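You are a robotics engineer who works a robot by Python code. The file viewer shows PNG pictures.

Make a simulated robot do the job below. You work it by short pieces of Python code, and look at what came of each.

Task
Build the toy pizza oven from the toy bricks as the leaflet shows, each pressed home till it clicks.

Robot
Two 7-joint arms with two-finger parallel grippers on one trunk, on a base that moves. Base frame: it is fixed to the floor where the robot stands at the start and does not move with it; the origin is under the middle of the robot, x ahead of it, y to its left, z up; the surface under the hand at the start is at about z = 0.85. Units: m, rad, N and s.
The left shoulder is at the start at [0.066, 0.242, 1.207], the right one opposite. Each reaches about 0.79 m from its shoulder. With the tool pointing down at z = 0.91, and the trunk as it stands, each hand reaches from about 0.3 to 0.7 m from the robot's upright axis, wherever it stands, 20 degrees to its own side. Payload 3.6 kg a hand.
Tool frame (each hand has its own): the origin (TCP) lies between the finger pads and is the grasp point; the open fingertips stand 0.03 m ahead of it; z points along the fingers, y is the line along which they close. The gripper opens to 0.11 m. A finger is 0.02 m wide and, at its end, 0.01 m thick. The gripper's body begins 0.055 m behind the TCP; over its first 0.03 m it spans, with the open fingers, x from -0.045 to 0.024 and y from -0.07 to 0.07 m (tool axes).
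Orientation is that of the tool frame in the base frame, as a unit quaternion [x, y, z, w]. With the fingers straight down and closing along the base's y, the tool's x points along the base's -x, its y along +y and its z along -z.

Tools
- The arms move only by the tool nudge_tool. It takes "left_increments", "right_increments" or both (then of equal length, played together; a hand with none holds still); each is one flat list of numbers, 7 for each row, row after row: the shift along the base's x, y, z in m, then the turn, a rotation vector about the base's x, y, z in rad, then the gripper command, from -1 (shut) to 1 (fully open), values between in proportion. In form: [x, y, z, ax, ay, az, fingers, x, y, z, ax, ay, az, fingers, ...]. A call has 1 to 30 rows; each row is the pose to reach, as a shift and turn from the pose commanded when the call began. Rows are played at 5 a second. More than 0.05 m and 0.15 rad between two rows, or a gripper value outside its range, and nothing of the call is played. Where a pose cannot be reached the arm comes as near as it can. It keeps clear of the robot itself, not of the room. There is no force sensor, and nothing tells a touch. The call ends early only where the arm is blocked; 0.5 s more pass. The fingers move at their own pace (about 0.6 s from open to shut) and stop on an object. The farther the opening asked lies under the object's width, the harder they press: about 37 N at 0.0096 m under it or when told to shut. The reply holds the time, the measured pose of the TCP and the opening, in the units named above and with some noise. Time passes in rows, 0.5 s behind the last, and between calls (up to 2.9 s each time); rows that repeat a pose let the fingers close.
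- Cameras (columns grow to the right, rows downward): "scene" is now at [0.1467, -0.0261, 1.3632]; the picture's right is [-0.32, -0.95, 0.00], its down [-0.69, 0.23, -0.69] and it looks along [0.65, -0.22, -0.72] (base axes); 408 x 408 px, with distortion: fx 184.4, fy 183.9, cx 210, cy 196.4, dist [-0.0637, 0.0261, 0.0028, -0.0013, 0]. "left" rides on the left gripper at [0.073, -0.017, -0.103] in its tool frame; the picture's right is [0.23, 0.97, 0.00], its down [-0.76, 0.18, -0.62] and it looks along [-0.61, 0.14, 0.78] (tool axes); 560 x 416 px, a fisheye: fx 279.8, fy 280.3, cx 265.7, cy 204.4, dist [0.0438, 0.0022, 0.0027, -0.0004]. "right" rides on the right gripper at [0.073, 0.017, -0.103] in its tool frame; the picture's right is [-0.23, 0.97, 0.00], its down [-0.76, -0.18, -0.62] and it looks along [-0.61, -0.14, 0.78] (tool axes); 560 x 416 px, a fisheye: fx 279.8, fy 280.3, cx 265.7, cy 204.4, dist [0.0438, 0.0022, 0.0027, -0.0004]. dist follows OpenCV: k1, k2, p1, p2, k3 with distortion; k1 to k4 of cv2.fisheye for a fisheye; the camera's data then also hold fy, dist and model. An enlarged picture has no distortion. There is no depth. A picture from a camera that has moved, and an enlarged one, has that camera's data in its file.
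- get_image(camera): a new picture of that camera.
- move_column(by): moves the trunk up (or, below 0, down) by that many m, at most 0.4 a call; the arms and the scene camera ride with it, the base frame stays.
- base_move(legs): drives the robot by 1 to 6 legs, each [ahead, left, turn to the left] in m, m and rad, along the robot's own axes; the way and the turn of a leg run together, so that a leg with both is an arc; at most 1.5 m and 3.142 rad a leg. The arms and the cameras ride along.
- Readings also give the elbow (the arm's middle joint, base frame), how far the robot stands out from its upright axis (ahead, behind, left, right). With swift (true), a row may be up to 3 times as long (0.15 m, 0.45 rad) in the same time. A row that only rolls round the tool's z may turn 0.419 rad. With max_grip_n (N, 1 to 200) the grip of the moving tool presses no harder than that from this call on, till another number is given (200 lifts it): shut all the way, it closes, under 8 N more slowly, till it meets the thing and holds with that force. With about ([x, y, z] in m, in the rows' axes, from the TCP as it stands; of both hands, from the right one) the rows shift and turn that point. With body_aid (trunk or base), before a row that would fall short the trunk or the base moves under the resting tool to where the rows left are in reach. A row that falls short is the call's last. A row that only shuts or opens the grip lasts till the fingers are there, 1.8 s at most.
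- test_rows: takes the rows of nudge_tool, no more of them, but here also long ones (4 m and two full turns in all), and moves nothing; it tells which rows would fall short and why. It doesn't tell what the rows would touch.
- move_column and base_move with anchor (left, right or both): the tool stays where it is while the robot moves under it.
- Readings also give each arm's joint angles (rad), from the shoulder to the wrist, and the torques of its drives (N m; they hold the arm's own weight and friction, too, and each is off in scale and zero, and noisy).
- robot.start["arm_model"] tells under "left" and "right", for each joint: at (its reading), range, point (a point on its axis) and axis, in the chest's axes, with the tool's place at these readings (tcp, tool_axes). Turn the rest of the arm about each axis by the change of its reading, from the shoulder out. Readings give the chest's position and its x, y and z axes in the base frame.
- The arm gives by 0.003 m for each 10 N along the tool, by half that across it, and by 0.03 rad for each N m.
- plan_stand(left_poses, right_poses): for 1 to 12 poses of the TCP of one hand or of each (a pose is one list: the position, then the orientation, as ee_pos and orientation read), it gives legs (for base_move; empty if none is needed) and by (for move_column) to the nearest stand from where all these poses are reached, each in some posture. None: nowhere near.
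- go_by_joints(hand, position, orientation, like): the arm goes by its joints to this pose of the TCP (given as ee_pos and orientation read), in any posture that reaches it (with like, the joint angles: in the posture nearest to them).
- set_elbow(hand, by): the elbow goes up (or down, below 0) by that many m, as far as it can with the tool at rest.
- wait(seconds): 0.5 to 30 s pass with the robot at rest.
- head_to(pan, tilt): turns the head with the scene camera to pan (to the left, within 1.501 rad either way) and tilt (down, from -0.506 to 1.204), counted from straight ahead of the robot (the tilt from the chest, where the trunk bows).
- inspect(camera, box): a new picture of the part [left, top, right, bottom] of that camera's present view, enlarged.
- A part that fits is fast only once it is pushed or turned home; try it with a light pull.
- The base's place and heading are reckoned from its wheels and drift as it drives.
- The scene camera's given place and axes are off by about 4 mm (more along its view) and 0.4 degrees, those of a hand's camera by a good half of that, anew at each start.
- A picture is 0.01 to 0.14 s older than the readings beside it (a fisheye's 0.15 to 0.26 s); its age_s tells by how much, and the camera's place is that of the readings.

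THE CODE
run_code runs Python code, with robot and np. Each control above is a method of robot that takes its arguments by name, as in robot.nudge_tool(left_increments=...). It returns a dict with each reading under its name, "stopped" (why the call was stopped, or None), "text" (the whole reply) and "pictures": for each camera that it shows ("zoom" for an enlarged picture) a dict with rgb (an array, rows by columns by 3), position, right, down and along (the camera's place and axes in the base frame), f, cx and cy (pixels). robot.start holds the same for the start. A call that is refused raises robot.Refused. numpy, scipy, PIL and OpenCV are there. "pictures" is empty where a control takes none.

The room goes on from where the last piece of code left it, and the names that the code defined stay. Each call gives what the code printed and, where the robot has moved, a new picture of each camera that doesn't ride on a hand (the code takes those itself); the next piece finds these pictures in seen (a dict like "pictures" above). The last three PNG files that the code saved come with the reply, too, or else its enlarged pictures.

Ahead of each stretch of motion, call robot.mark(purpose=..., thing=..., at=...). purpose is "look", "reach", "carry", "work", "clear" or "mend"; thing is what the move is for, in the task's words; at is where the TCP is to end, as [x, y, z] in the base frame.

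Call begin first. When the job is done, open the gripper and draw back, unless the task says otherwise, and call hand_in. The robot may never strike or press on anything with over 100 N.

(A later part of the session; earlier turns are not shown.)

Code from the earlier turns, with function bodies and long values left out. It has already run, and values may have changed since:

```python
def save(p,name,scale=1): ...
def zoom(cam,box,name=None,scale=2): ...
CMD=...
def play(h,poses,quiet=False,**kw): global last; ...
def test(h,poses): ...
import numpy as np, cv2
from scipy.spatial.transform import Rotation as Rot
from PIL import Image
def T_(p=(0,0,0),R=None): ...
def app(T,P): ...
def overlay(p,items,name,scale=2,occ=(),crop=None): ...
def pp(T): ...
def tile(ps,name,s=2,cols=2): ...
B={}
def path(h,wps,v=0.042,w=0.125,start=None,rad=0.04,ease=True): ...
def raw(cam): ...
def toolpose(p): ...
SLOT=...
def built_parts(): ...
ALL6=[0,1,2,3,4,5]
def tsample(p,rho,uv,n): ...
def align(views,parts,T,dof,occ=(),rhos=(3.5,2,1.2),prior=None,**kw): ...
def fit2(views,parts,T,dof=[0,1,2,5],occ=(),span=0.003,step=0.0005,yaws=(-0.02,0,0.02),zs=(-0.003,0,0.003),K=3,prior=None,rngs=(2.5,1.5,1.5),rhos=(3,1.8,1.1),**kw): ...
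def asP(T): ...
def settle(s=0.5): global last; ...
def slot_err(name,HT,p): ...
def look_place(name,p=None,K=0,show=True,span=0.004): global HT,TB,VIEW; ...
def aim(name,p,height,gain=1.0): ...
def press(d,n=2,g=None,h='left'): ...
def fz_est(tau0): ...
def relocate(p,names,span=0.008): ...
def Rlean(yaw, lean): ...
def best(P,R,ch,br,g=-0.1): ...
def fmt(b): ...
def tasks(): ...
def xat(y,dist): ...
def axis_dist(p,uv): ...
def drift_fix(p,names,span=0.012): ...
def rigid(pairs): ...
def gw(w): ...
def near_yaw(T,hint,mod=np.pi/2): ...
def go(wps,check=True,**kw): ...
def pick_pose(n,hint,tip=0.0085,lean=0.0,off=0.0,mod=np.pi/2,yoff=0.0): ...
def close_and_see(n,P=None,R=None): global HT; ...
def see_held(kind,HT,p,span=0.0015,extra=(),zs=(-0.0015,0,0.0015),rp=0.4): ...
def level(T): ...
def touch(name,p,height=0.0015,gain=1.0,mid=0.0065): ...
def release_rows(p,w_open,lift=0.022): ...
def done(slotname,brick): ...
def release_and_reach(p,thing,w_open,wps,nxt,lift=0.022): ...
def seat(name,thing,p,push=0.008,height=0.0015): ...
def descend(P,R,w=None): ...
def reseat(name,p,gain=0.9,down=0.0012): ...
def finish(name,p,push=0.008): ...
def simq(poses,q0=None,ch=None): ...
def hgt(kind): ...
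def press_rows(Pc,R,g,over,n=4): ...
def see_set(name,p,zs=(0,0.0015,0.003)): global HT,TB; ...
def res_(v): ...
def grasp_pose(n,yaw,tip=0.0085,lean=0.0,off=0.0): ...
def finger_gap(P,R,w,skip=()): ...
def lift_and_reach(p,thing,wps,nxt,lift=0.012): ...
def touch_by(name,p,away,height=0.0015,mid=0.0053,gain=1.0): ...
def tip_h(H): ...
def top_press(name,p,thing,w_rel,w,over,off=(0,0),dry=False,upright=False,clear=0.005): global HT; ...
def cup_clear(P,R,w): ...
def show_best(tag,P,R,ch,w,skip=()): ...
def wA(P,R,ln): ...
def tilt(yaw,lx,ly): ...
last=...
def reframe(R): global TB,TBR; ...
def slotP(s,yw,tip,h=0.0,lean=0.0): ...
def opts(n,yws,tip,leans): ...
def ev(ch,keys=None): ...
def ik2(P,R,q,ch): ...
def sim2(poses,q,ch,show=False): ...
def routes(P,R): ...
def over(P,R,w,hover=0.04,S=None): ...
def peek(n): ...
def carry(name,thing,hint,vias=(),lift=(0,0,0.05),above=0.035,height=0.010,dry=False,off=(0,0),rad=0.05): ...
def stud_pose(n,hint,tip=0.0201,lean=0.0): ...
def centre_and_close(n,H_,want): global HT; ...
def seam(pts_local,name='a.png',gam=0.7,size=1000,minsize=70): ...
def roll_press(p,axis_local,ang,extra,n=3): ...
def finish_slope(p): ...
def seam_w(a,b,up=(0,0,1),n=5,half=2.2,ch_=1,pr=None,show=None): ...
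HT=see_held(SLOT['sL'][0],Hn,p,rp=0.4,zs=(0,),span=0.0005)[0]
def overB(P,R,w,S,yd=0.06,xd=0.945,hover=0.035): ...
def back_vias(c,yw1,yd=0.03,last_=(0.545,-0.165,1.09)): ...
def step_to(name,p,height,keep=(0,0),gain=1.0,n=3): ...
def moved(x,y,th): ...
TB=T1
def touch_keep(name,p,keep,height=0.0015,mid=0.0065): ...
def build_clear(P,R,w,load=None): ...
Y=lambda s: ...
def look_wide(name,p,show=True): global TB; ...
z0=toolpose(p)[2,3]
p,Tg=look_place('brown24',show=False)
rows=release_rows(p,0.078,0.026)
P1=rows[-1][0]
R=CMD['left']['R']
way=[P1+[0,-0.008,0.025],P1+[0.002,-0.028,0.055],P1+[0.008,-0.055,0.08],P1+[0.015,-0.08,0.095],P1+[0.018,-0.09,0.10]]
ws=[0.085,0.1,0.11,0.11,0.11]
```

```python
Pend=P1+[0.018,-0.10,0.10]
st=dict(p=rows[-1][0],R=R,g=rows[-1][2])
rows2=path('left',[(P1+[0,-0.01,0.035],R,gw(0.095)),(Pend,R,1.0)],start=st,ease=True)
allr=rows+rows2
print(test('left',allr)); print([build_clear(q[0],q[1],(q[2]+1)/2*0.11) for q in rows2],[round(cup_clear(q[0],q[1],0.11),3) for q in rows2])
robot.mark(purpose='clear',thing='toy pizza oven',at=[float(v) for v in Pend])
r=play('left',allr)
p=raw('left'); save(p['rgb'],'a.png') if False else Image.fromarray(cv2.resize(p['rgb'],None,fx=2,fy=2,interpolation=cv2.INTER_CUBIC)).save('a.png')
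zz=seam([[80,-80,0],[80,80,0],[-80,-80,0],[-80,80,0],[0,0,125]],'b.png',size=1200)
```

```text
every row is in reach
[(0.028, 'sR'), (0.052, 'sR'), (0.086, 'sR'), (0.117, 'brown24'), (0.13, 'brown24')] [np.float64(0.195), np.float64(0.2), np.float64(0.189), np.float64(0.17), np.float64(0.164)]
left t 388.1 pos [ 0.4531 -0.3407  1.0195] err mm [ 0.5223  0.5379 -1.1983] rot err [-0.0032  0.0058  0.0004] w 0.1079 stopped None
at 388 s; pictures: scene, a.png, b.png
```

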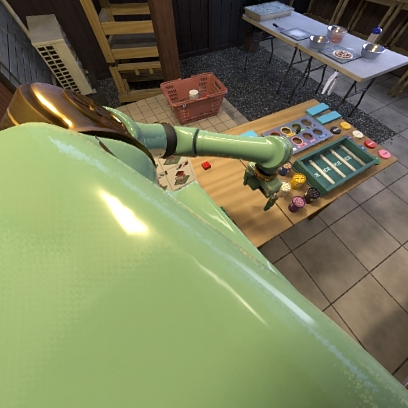

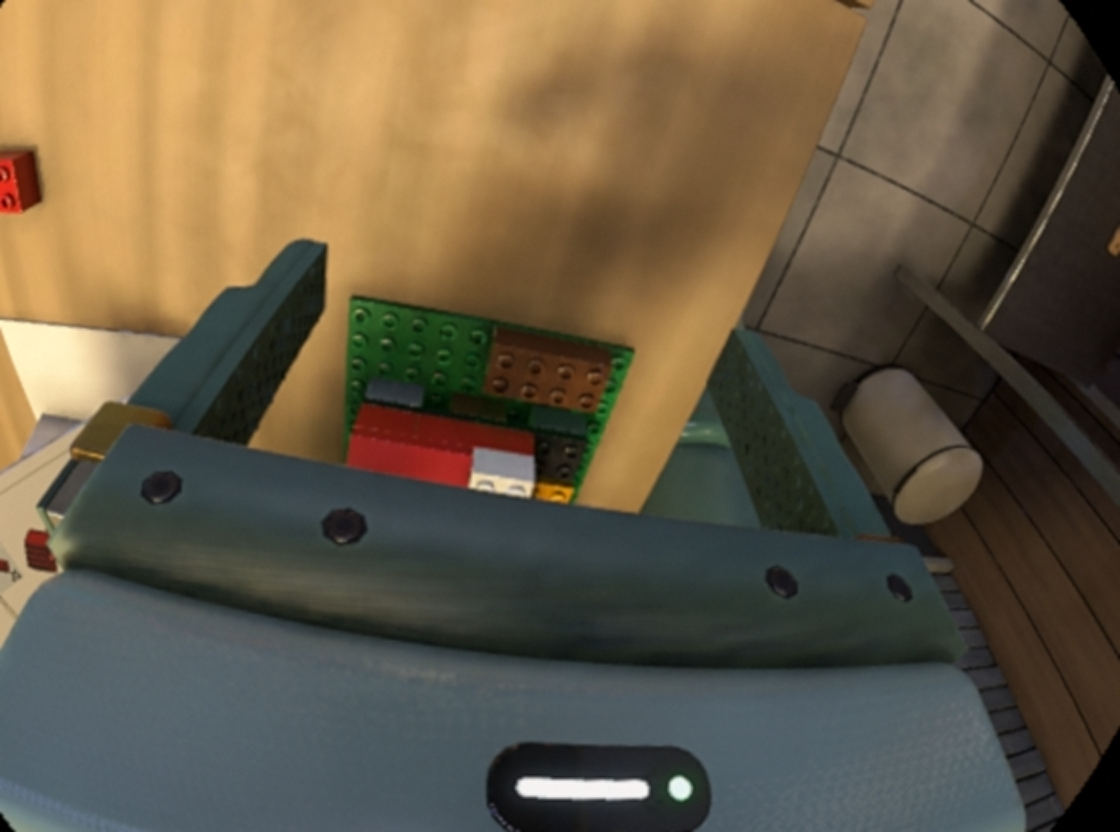

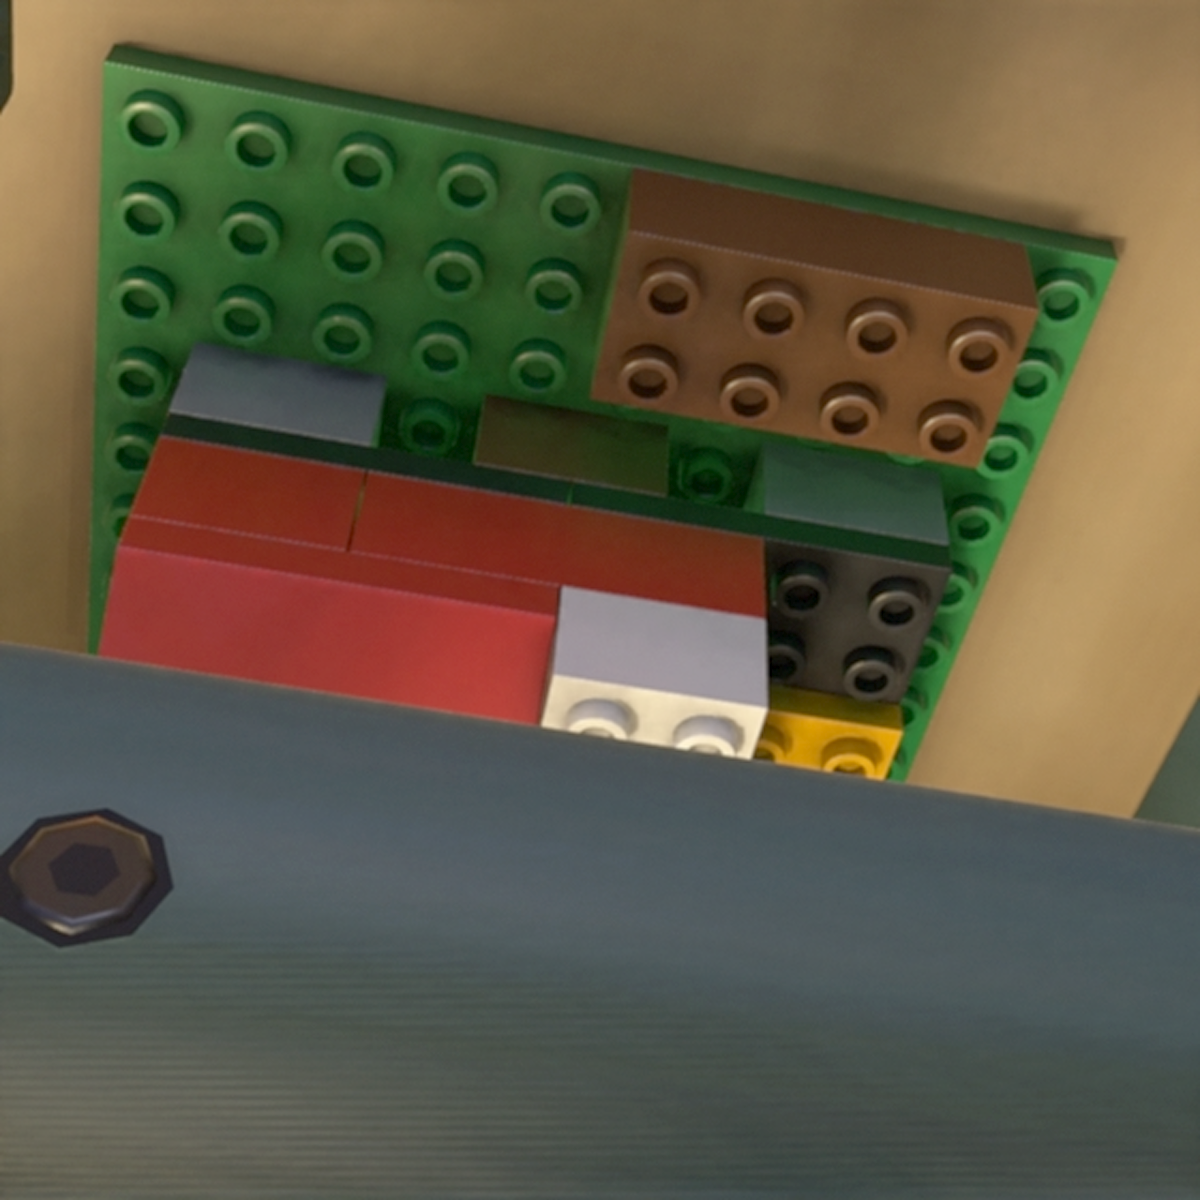

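```python
import os,glob
print(sorted([(os.path.basename(f),int(os.path.getmtime(f))%100000) for f in glob.glob('*.png')],key=lambda t:t[1]), os.getcwd())
for n,(k,T) in SLOT.items(): print(n,k,(T[:3,3]*1000).round(1),round(float(np.arctan2(T[1,0],T[0,0])),2))
print(B.keys())
s=raw('scene'); print(s['position'],s['along'])
pr=raw('right'); Image.fromarray(pr['rgb']).save('b.png')
z=zoom('scene',[130,125,230,225]); Image.fromarray(cv2.resize(z['rgb'],(1000,1000),interpolation=cv2.INTER_CUBIC)).save('a.png')
print(last['text'])
```

```text
[('c.png', 32808), ('a.png', 39272), ('b.png', 39276)] /workdir/runs/start0
brown26 (6, 2, 'b') [-16.    0.    6.4] 0.0
gFL (2, 2, 'b') [-48.  -48.    6.4] 0.0
gFR (2, 2, 'b') [ 16.  -48.    6.4] 0.0
gBL (2, 2, 'b') [-48.   48.    6.4] 0.0
gBR (2, 2, 'b') [16.  48.   6.4] 0.0
pF (6, 4, 'p') [-16.  -32.   25.6] 0.0
pB (6, 4, 'p') [-16.   32.   25.6] 0.0
yellow (2, 2, 'p') [-16. -48.  32.] 0.0
orange (2, 2, 's') [-16.  16.  32.] 0.0
rL (4, 2, 'b') [-48.   0.  32.] 1.57
rR (4, 2, 'b') [16.  0. 32.] 1.57
red26 (6, 2, 'b') [-16.  48.  32.] 0.0
white26 (6, 2, 'b') [-16.  -16.   51.2] 0.0
sL (4, 2, 's') [-48.   32.   51.2] -1.57
sR (4, 2, 's') [16.  32.  51.2] 1.57
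rM (4, 2, 'b') [-16.   32.   51.2] 1.57
gC (2, 2, 'b') [-16.   48.   70.4] 0.0
white22 (2, 2, 'b') [-16.   48.   89.6] 0.0
blk22 (2, 2, 'p') [-16.   48.  108.8] 0.0
brown24 (4, 2, 'b') [ 64.  -32.    6.4] 1.57
dict_keys(['red22'])
[ 0.3067 -0.0143  1.5449] [ 0.3852 -0.3161 -0.867 ]
t: 388.1
left_ee_pos: [0.4531, -0.3407, 1.0195]
left_orientation: [-0.647, 0.762, -0.002, -0.007]
left_gripper_width: 0.1079
left_joint angles: [0.623, 0.679, -0.949, 1.85, 1.534, -2.018, -1.712]
left_joint torques: [9.01, 3.89, 5.21, 4.85, -0.03, -0.03, 0.01]
left_elbow: [0.6709, -0.1458, 1.2005]
right_ee_pos: [-0.0988, -0.2514, 1.3008]
right_orientation: [0.973, 0.229, 0.0, -0.002]
right_gripper_width: 0.1102
right_joint angles: [-0.077, 2.217, 0.091, 2.258, -1.449, 1.372, -1.798]
right_joint torques: [6.24, 5.56, 4.32, -1.74, -0.06, 0.03, 0.0]
right_elbow: [-0.2372, -0.0187, 1.5915]
left joints allow a turn about the tool's z of: [1.222, -4.712]
trunk travel left (down, up): [-0.52, 0.243]
robot x, y, heading: [0.2541, 0.0459, -1.591]
stands out: [0.487, 0.295, 0.495, 0.568]
chest position: [0.2538, 0.0399, 1.4068]
chest axes: [[-0.018, -0.9996, -0.0219], [0.9998, -0.018, 0.0], [-0.0003, -0.0219, 0.9998]]
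head pan, tilt: [0.902, 1.049]
at 388 s; pictures: b.png, a.png
```

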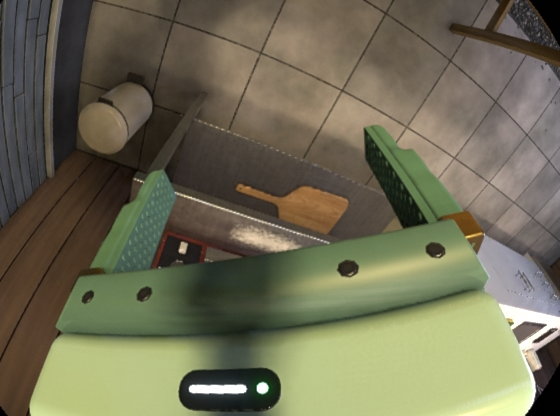

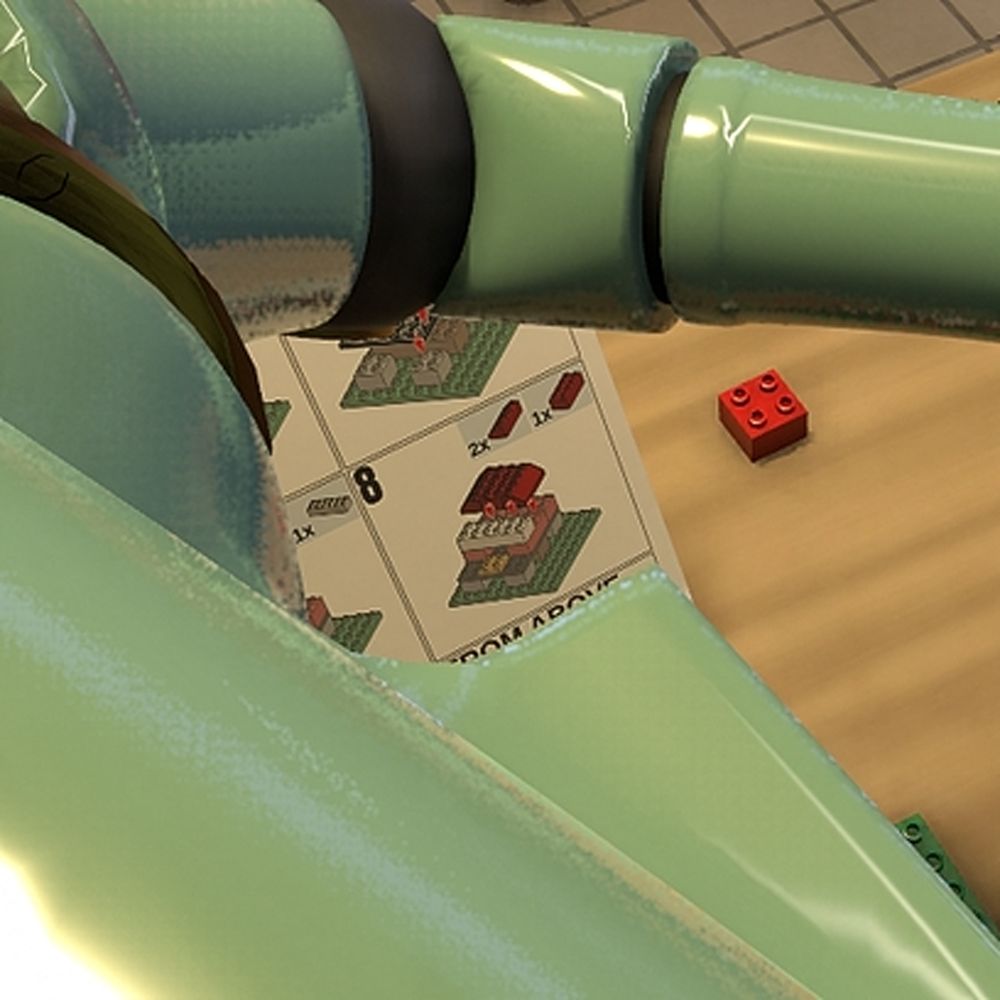

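```python
c=CMD['left']; cam=c['p']+c['R'].apply([0.073,-0.017,-0.103])
ax=c['R'].apply([0,1,0]); 
for sgn in (1,-1):
    Rn=Rot.from_rotvec(ax*0.5*sgn)*c['R']
    if Rn.apply([0,0,1])[1]>0.2: break
Pn=cam+[0,-0.01,0.015]-Rn.apply([0.073,-0.017,-0.103])
rows=path('left',[(Pn,Rn,1.0)])
print(Pn,len(rows),test('left',rows),[build_clear(q[0],q[1],0.11) for q in rows])
W=app(TB,np.array([[-80,-80,0],[-80,80,0],[-32,64,119],[-32,32,119],[80,0,0]])*1e-3)
q=app(np.linalg.inv(T_(Pn,Rn)),W)-[0.073,-0.017,-0.103]; print(np.degrees(np.arctan2(-q[:,0],q[:,2])))
if 'every row' in test('left',rows):
    robot.mark(purpose='look',thing='toy pizza oven',at=[float(v) for v in Pn])
    r=play('left',rows)
    p=raw('left'); Image.fromarray(cv2.resize(p['rgb'],None,fx=2,fy=2,interpolation=cv2.INTER_CUBIC)).save('a.png')
    zz=seam([[80,-80,0],[80,80,0],[-80,-80,0],[-80,80,0],[-16,48,125]],'b.png',size=1300)
```

```text
[ 0.4593 -0.3109  1.0829] 5 every row is in reach [(0.134, 'sR'), (0.136, 'sR'), (0.137, 'blk22'), (0.138, 'blk22'), (0.139, 'blk22')]
[19.8045 19.8118 30.1048 30.1035  0.7365]
left t 390.2 pos [ 0.4591 -0.3103  1.0815] err mm [-0.1601  0.6094 -1.4332] rot err [-0.0002  0.0044  0.0025] w 0.1079 stopped None
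at 390 s; pictures: scene, a.png, b.png
```

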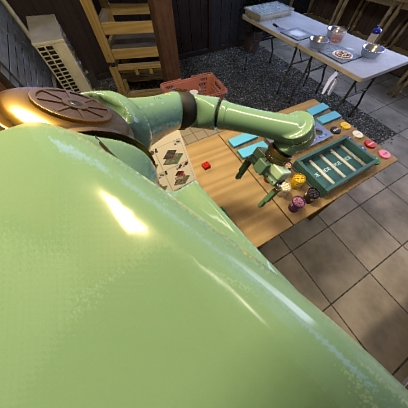

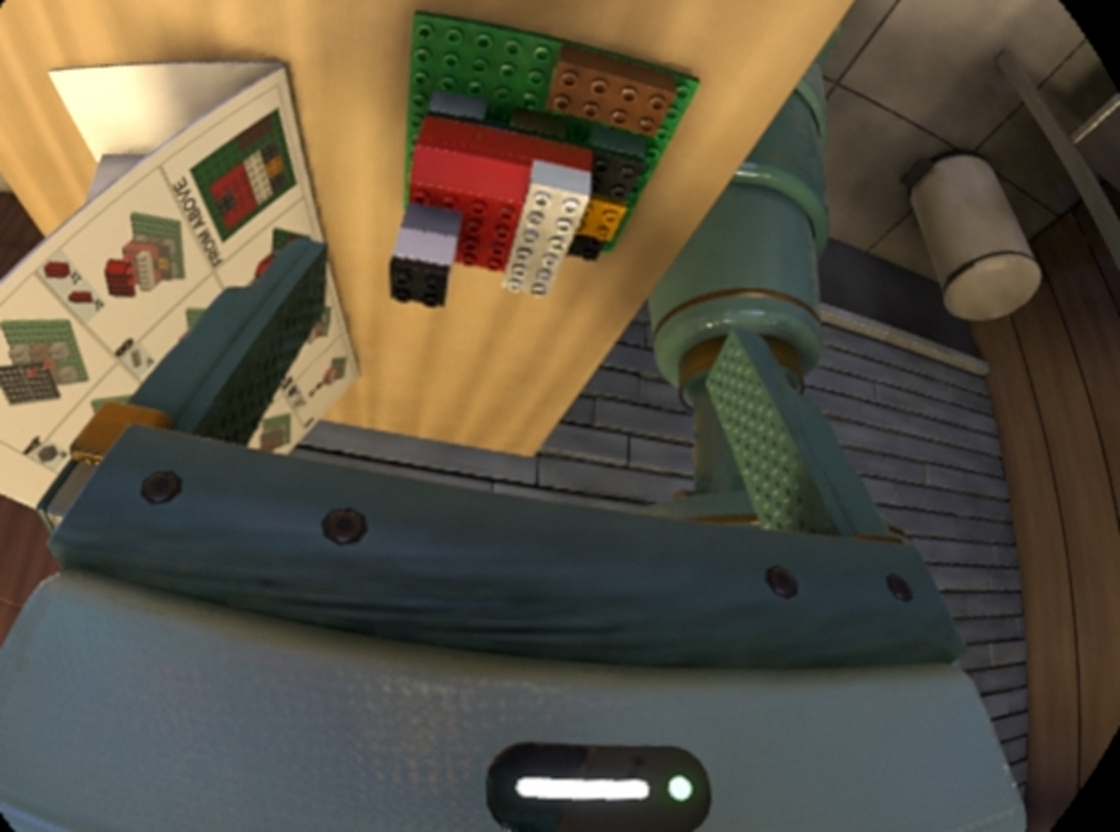

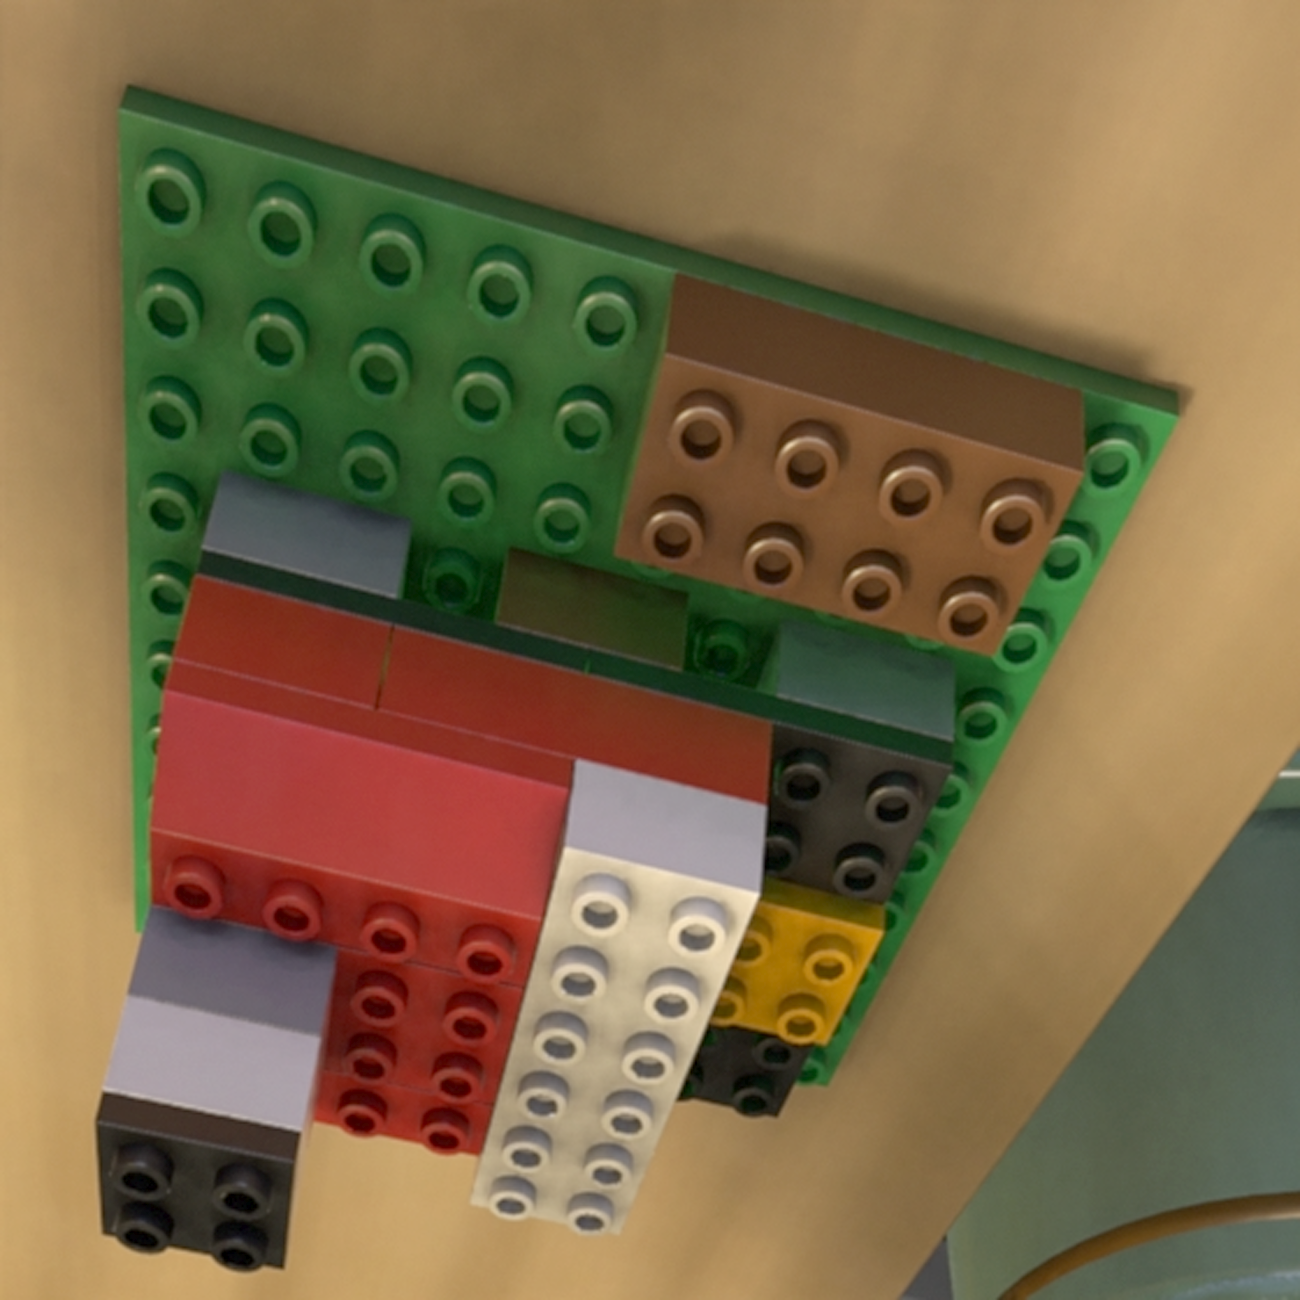

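```python
z=zoom('left',[85,48,160,123]); a=cv2.resize(z['rgb'],(900,900),interpolation=cv2.INTER_CUBIC)
Image.fromarray(np.clip((a/255.)**0.7*255,0,255).astype(np.uint8)).save('a.png')
z2=zoom('left',[190,85,260,155]); a=cv2.resize(z2['rgb'],(900,900),interpolation=cv2.INTER_CUBIC)
Image.fromarray(np.clip((a/255.)**0.7*255,0,255).astype(np.uint8)).save('b.png')
vs=[zoom('left',[190,0,350,160])]
T2,i=fit2(vs,built_parts(),TB,dof=ALL6,occ=[],K=0,nc=16); print(pp(T2),i)
tile([overlay(vs[0],[(k,T2@t) for k,t in built_parts()],None,occ=[])],'c.png',1200)
```

```text
[0.4776 -0.1868 0.8506] yaw -1.7360 tilt [0.0013 -0.0048] {'n': 3649, 'of': 3870, 'inl': 0.72, 'med': 0.4, 'score': 36.3, 'd_mm': 0.34}
at 390 s; pictures: a.png, b.png
```

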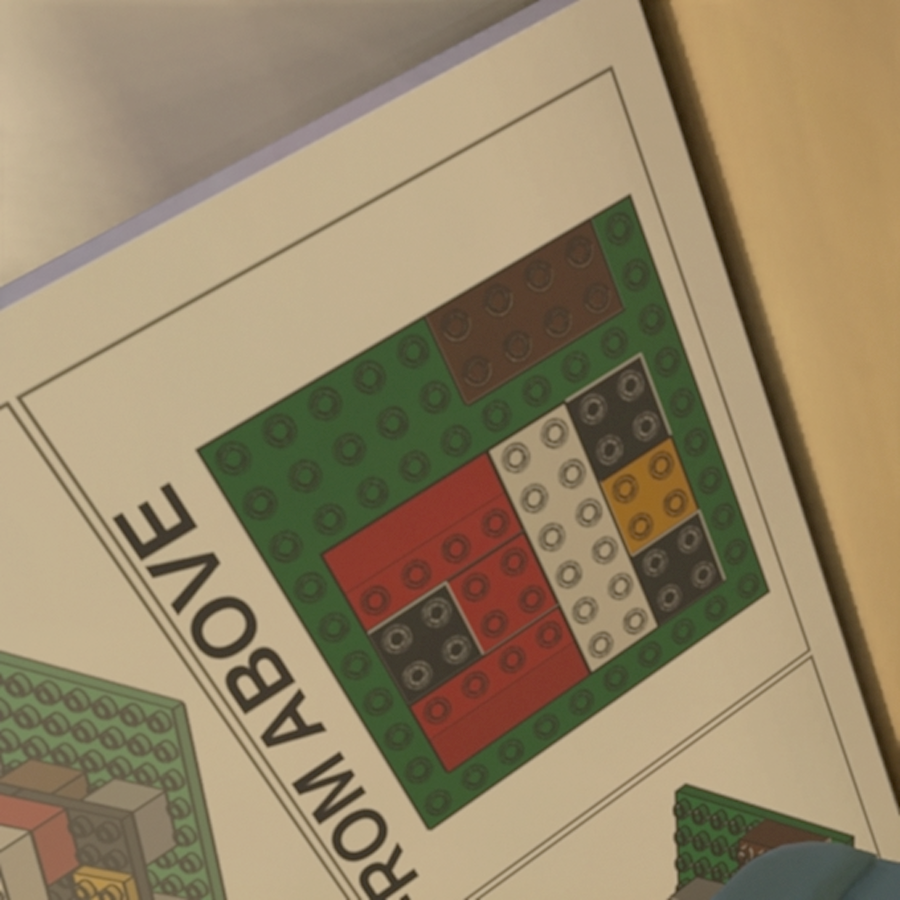

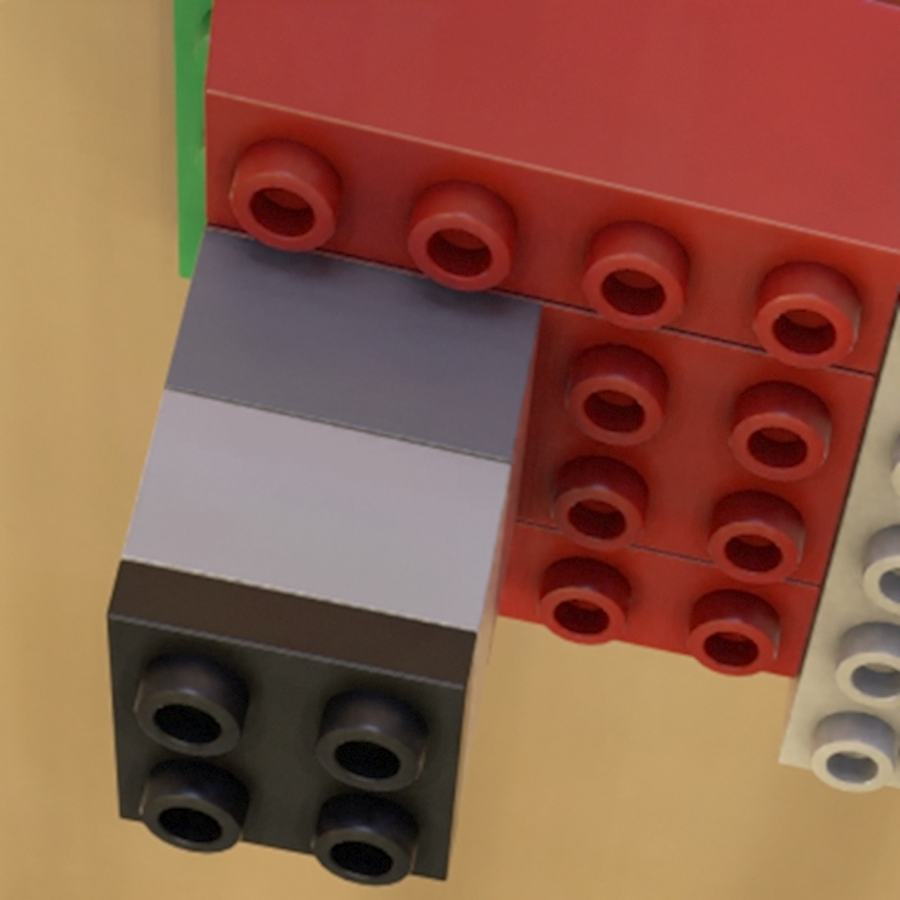

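Request:
hand_in()

```text
Handed in.
```

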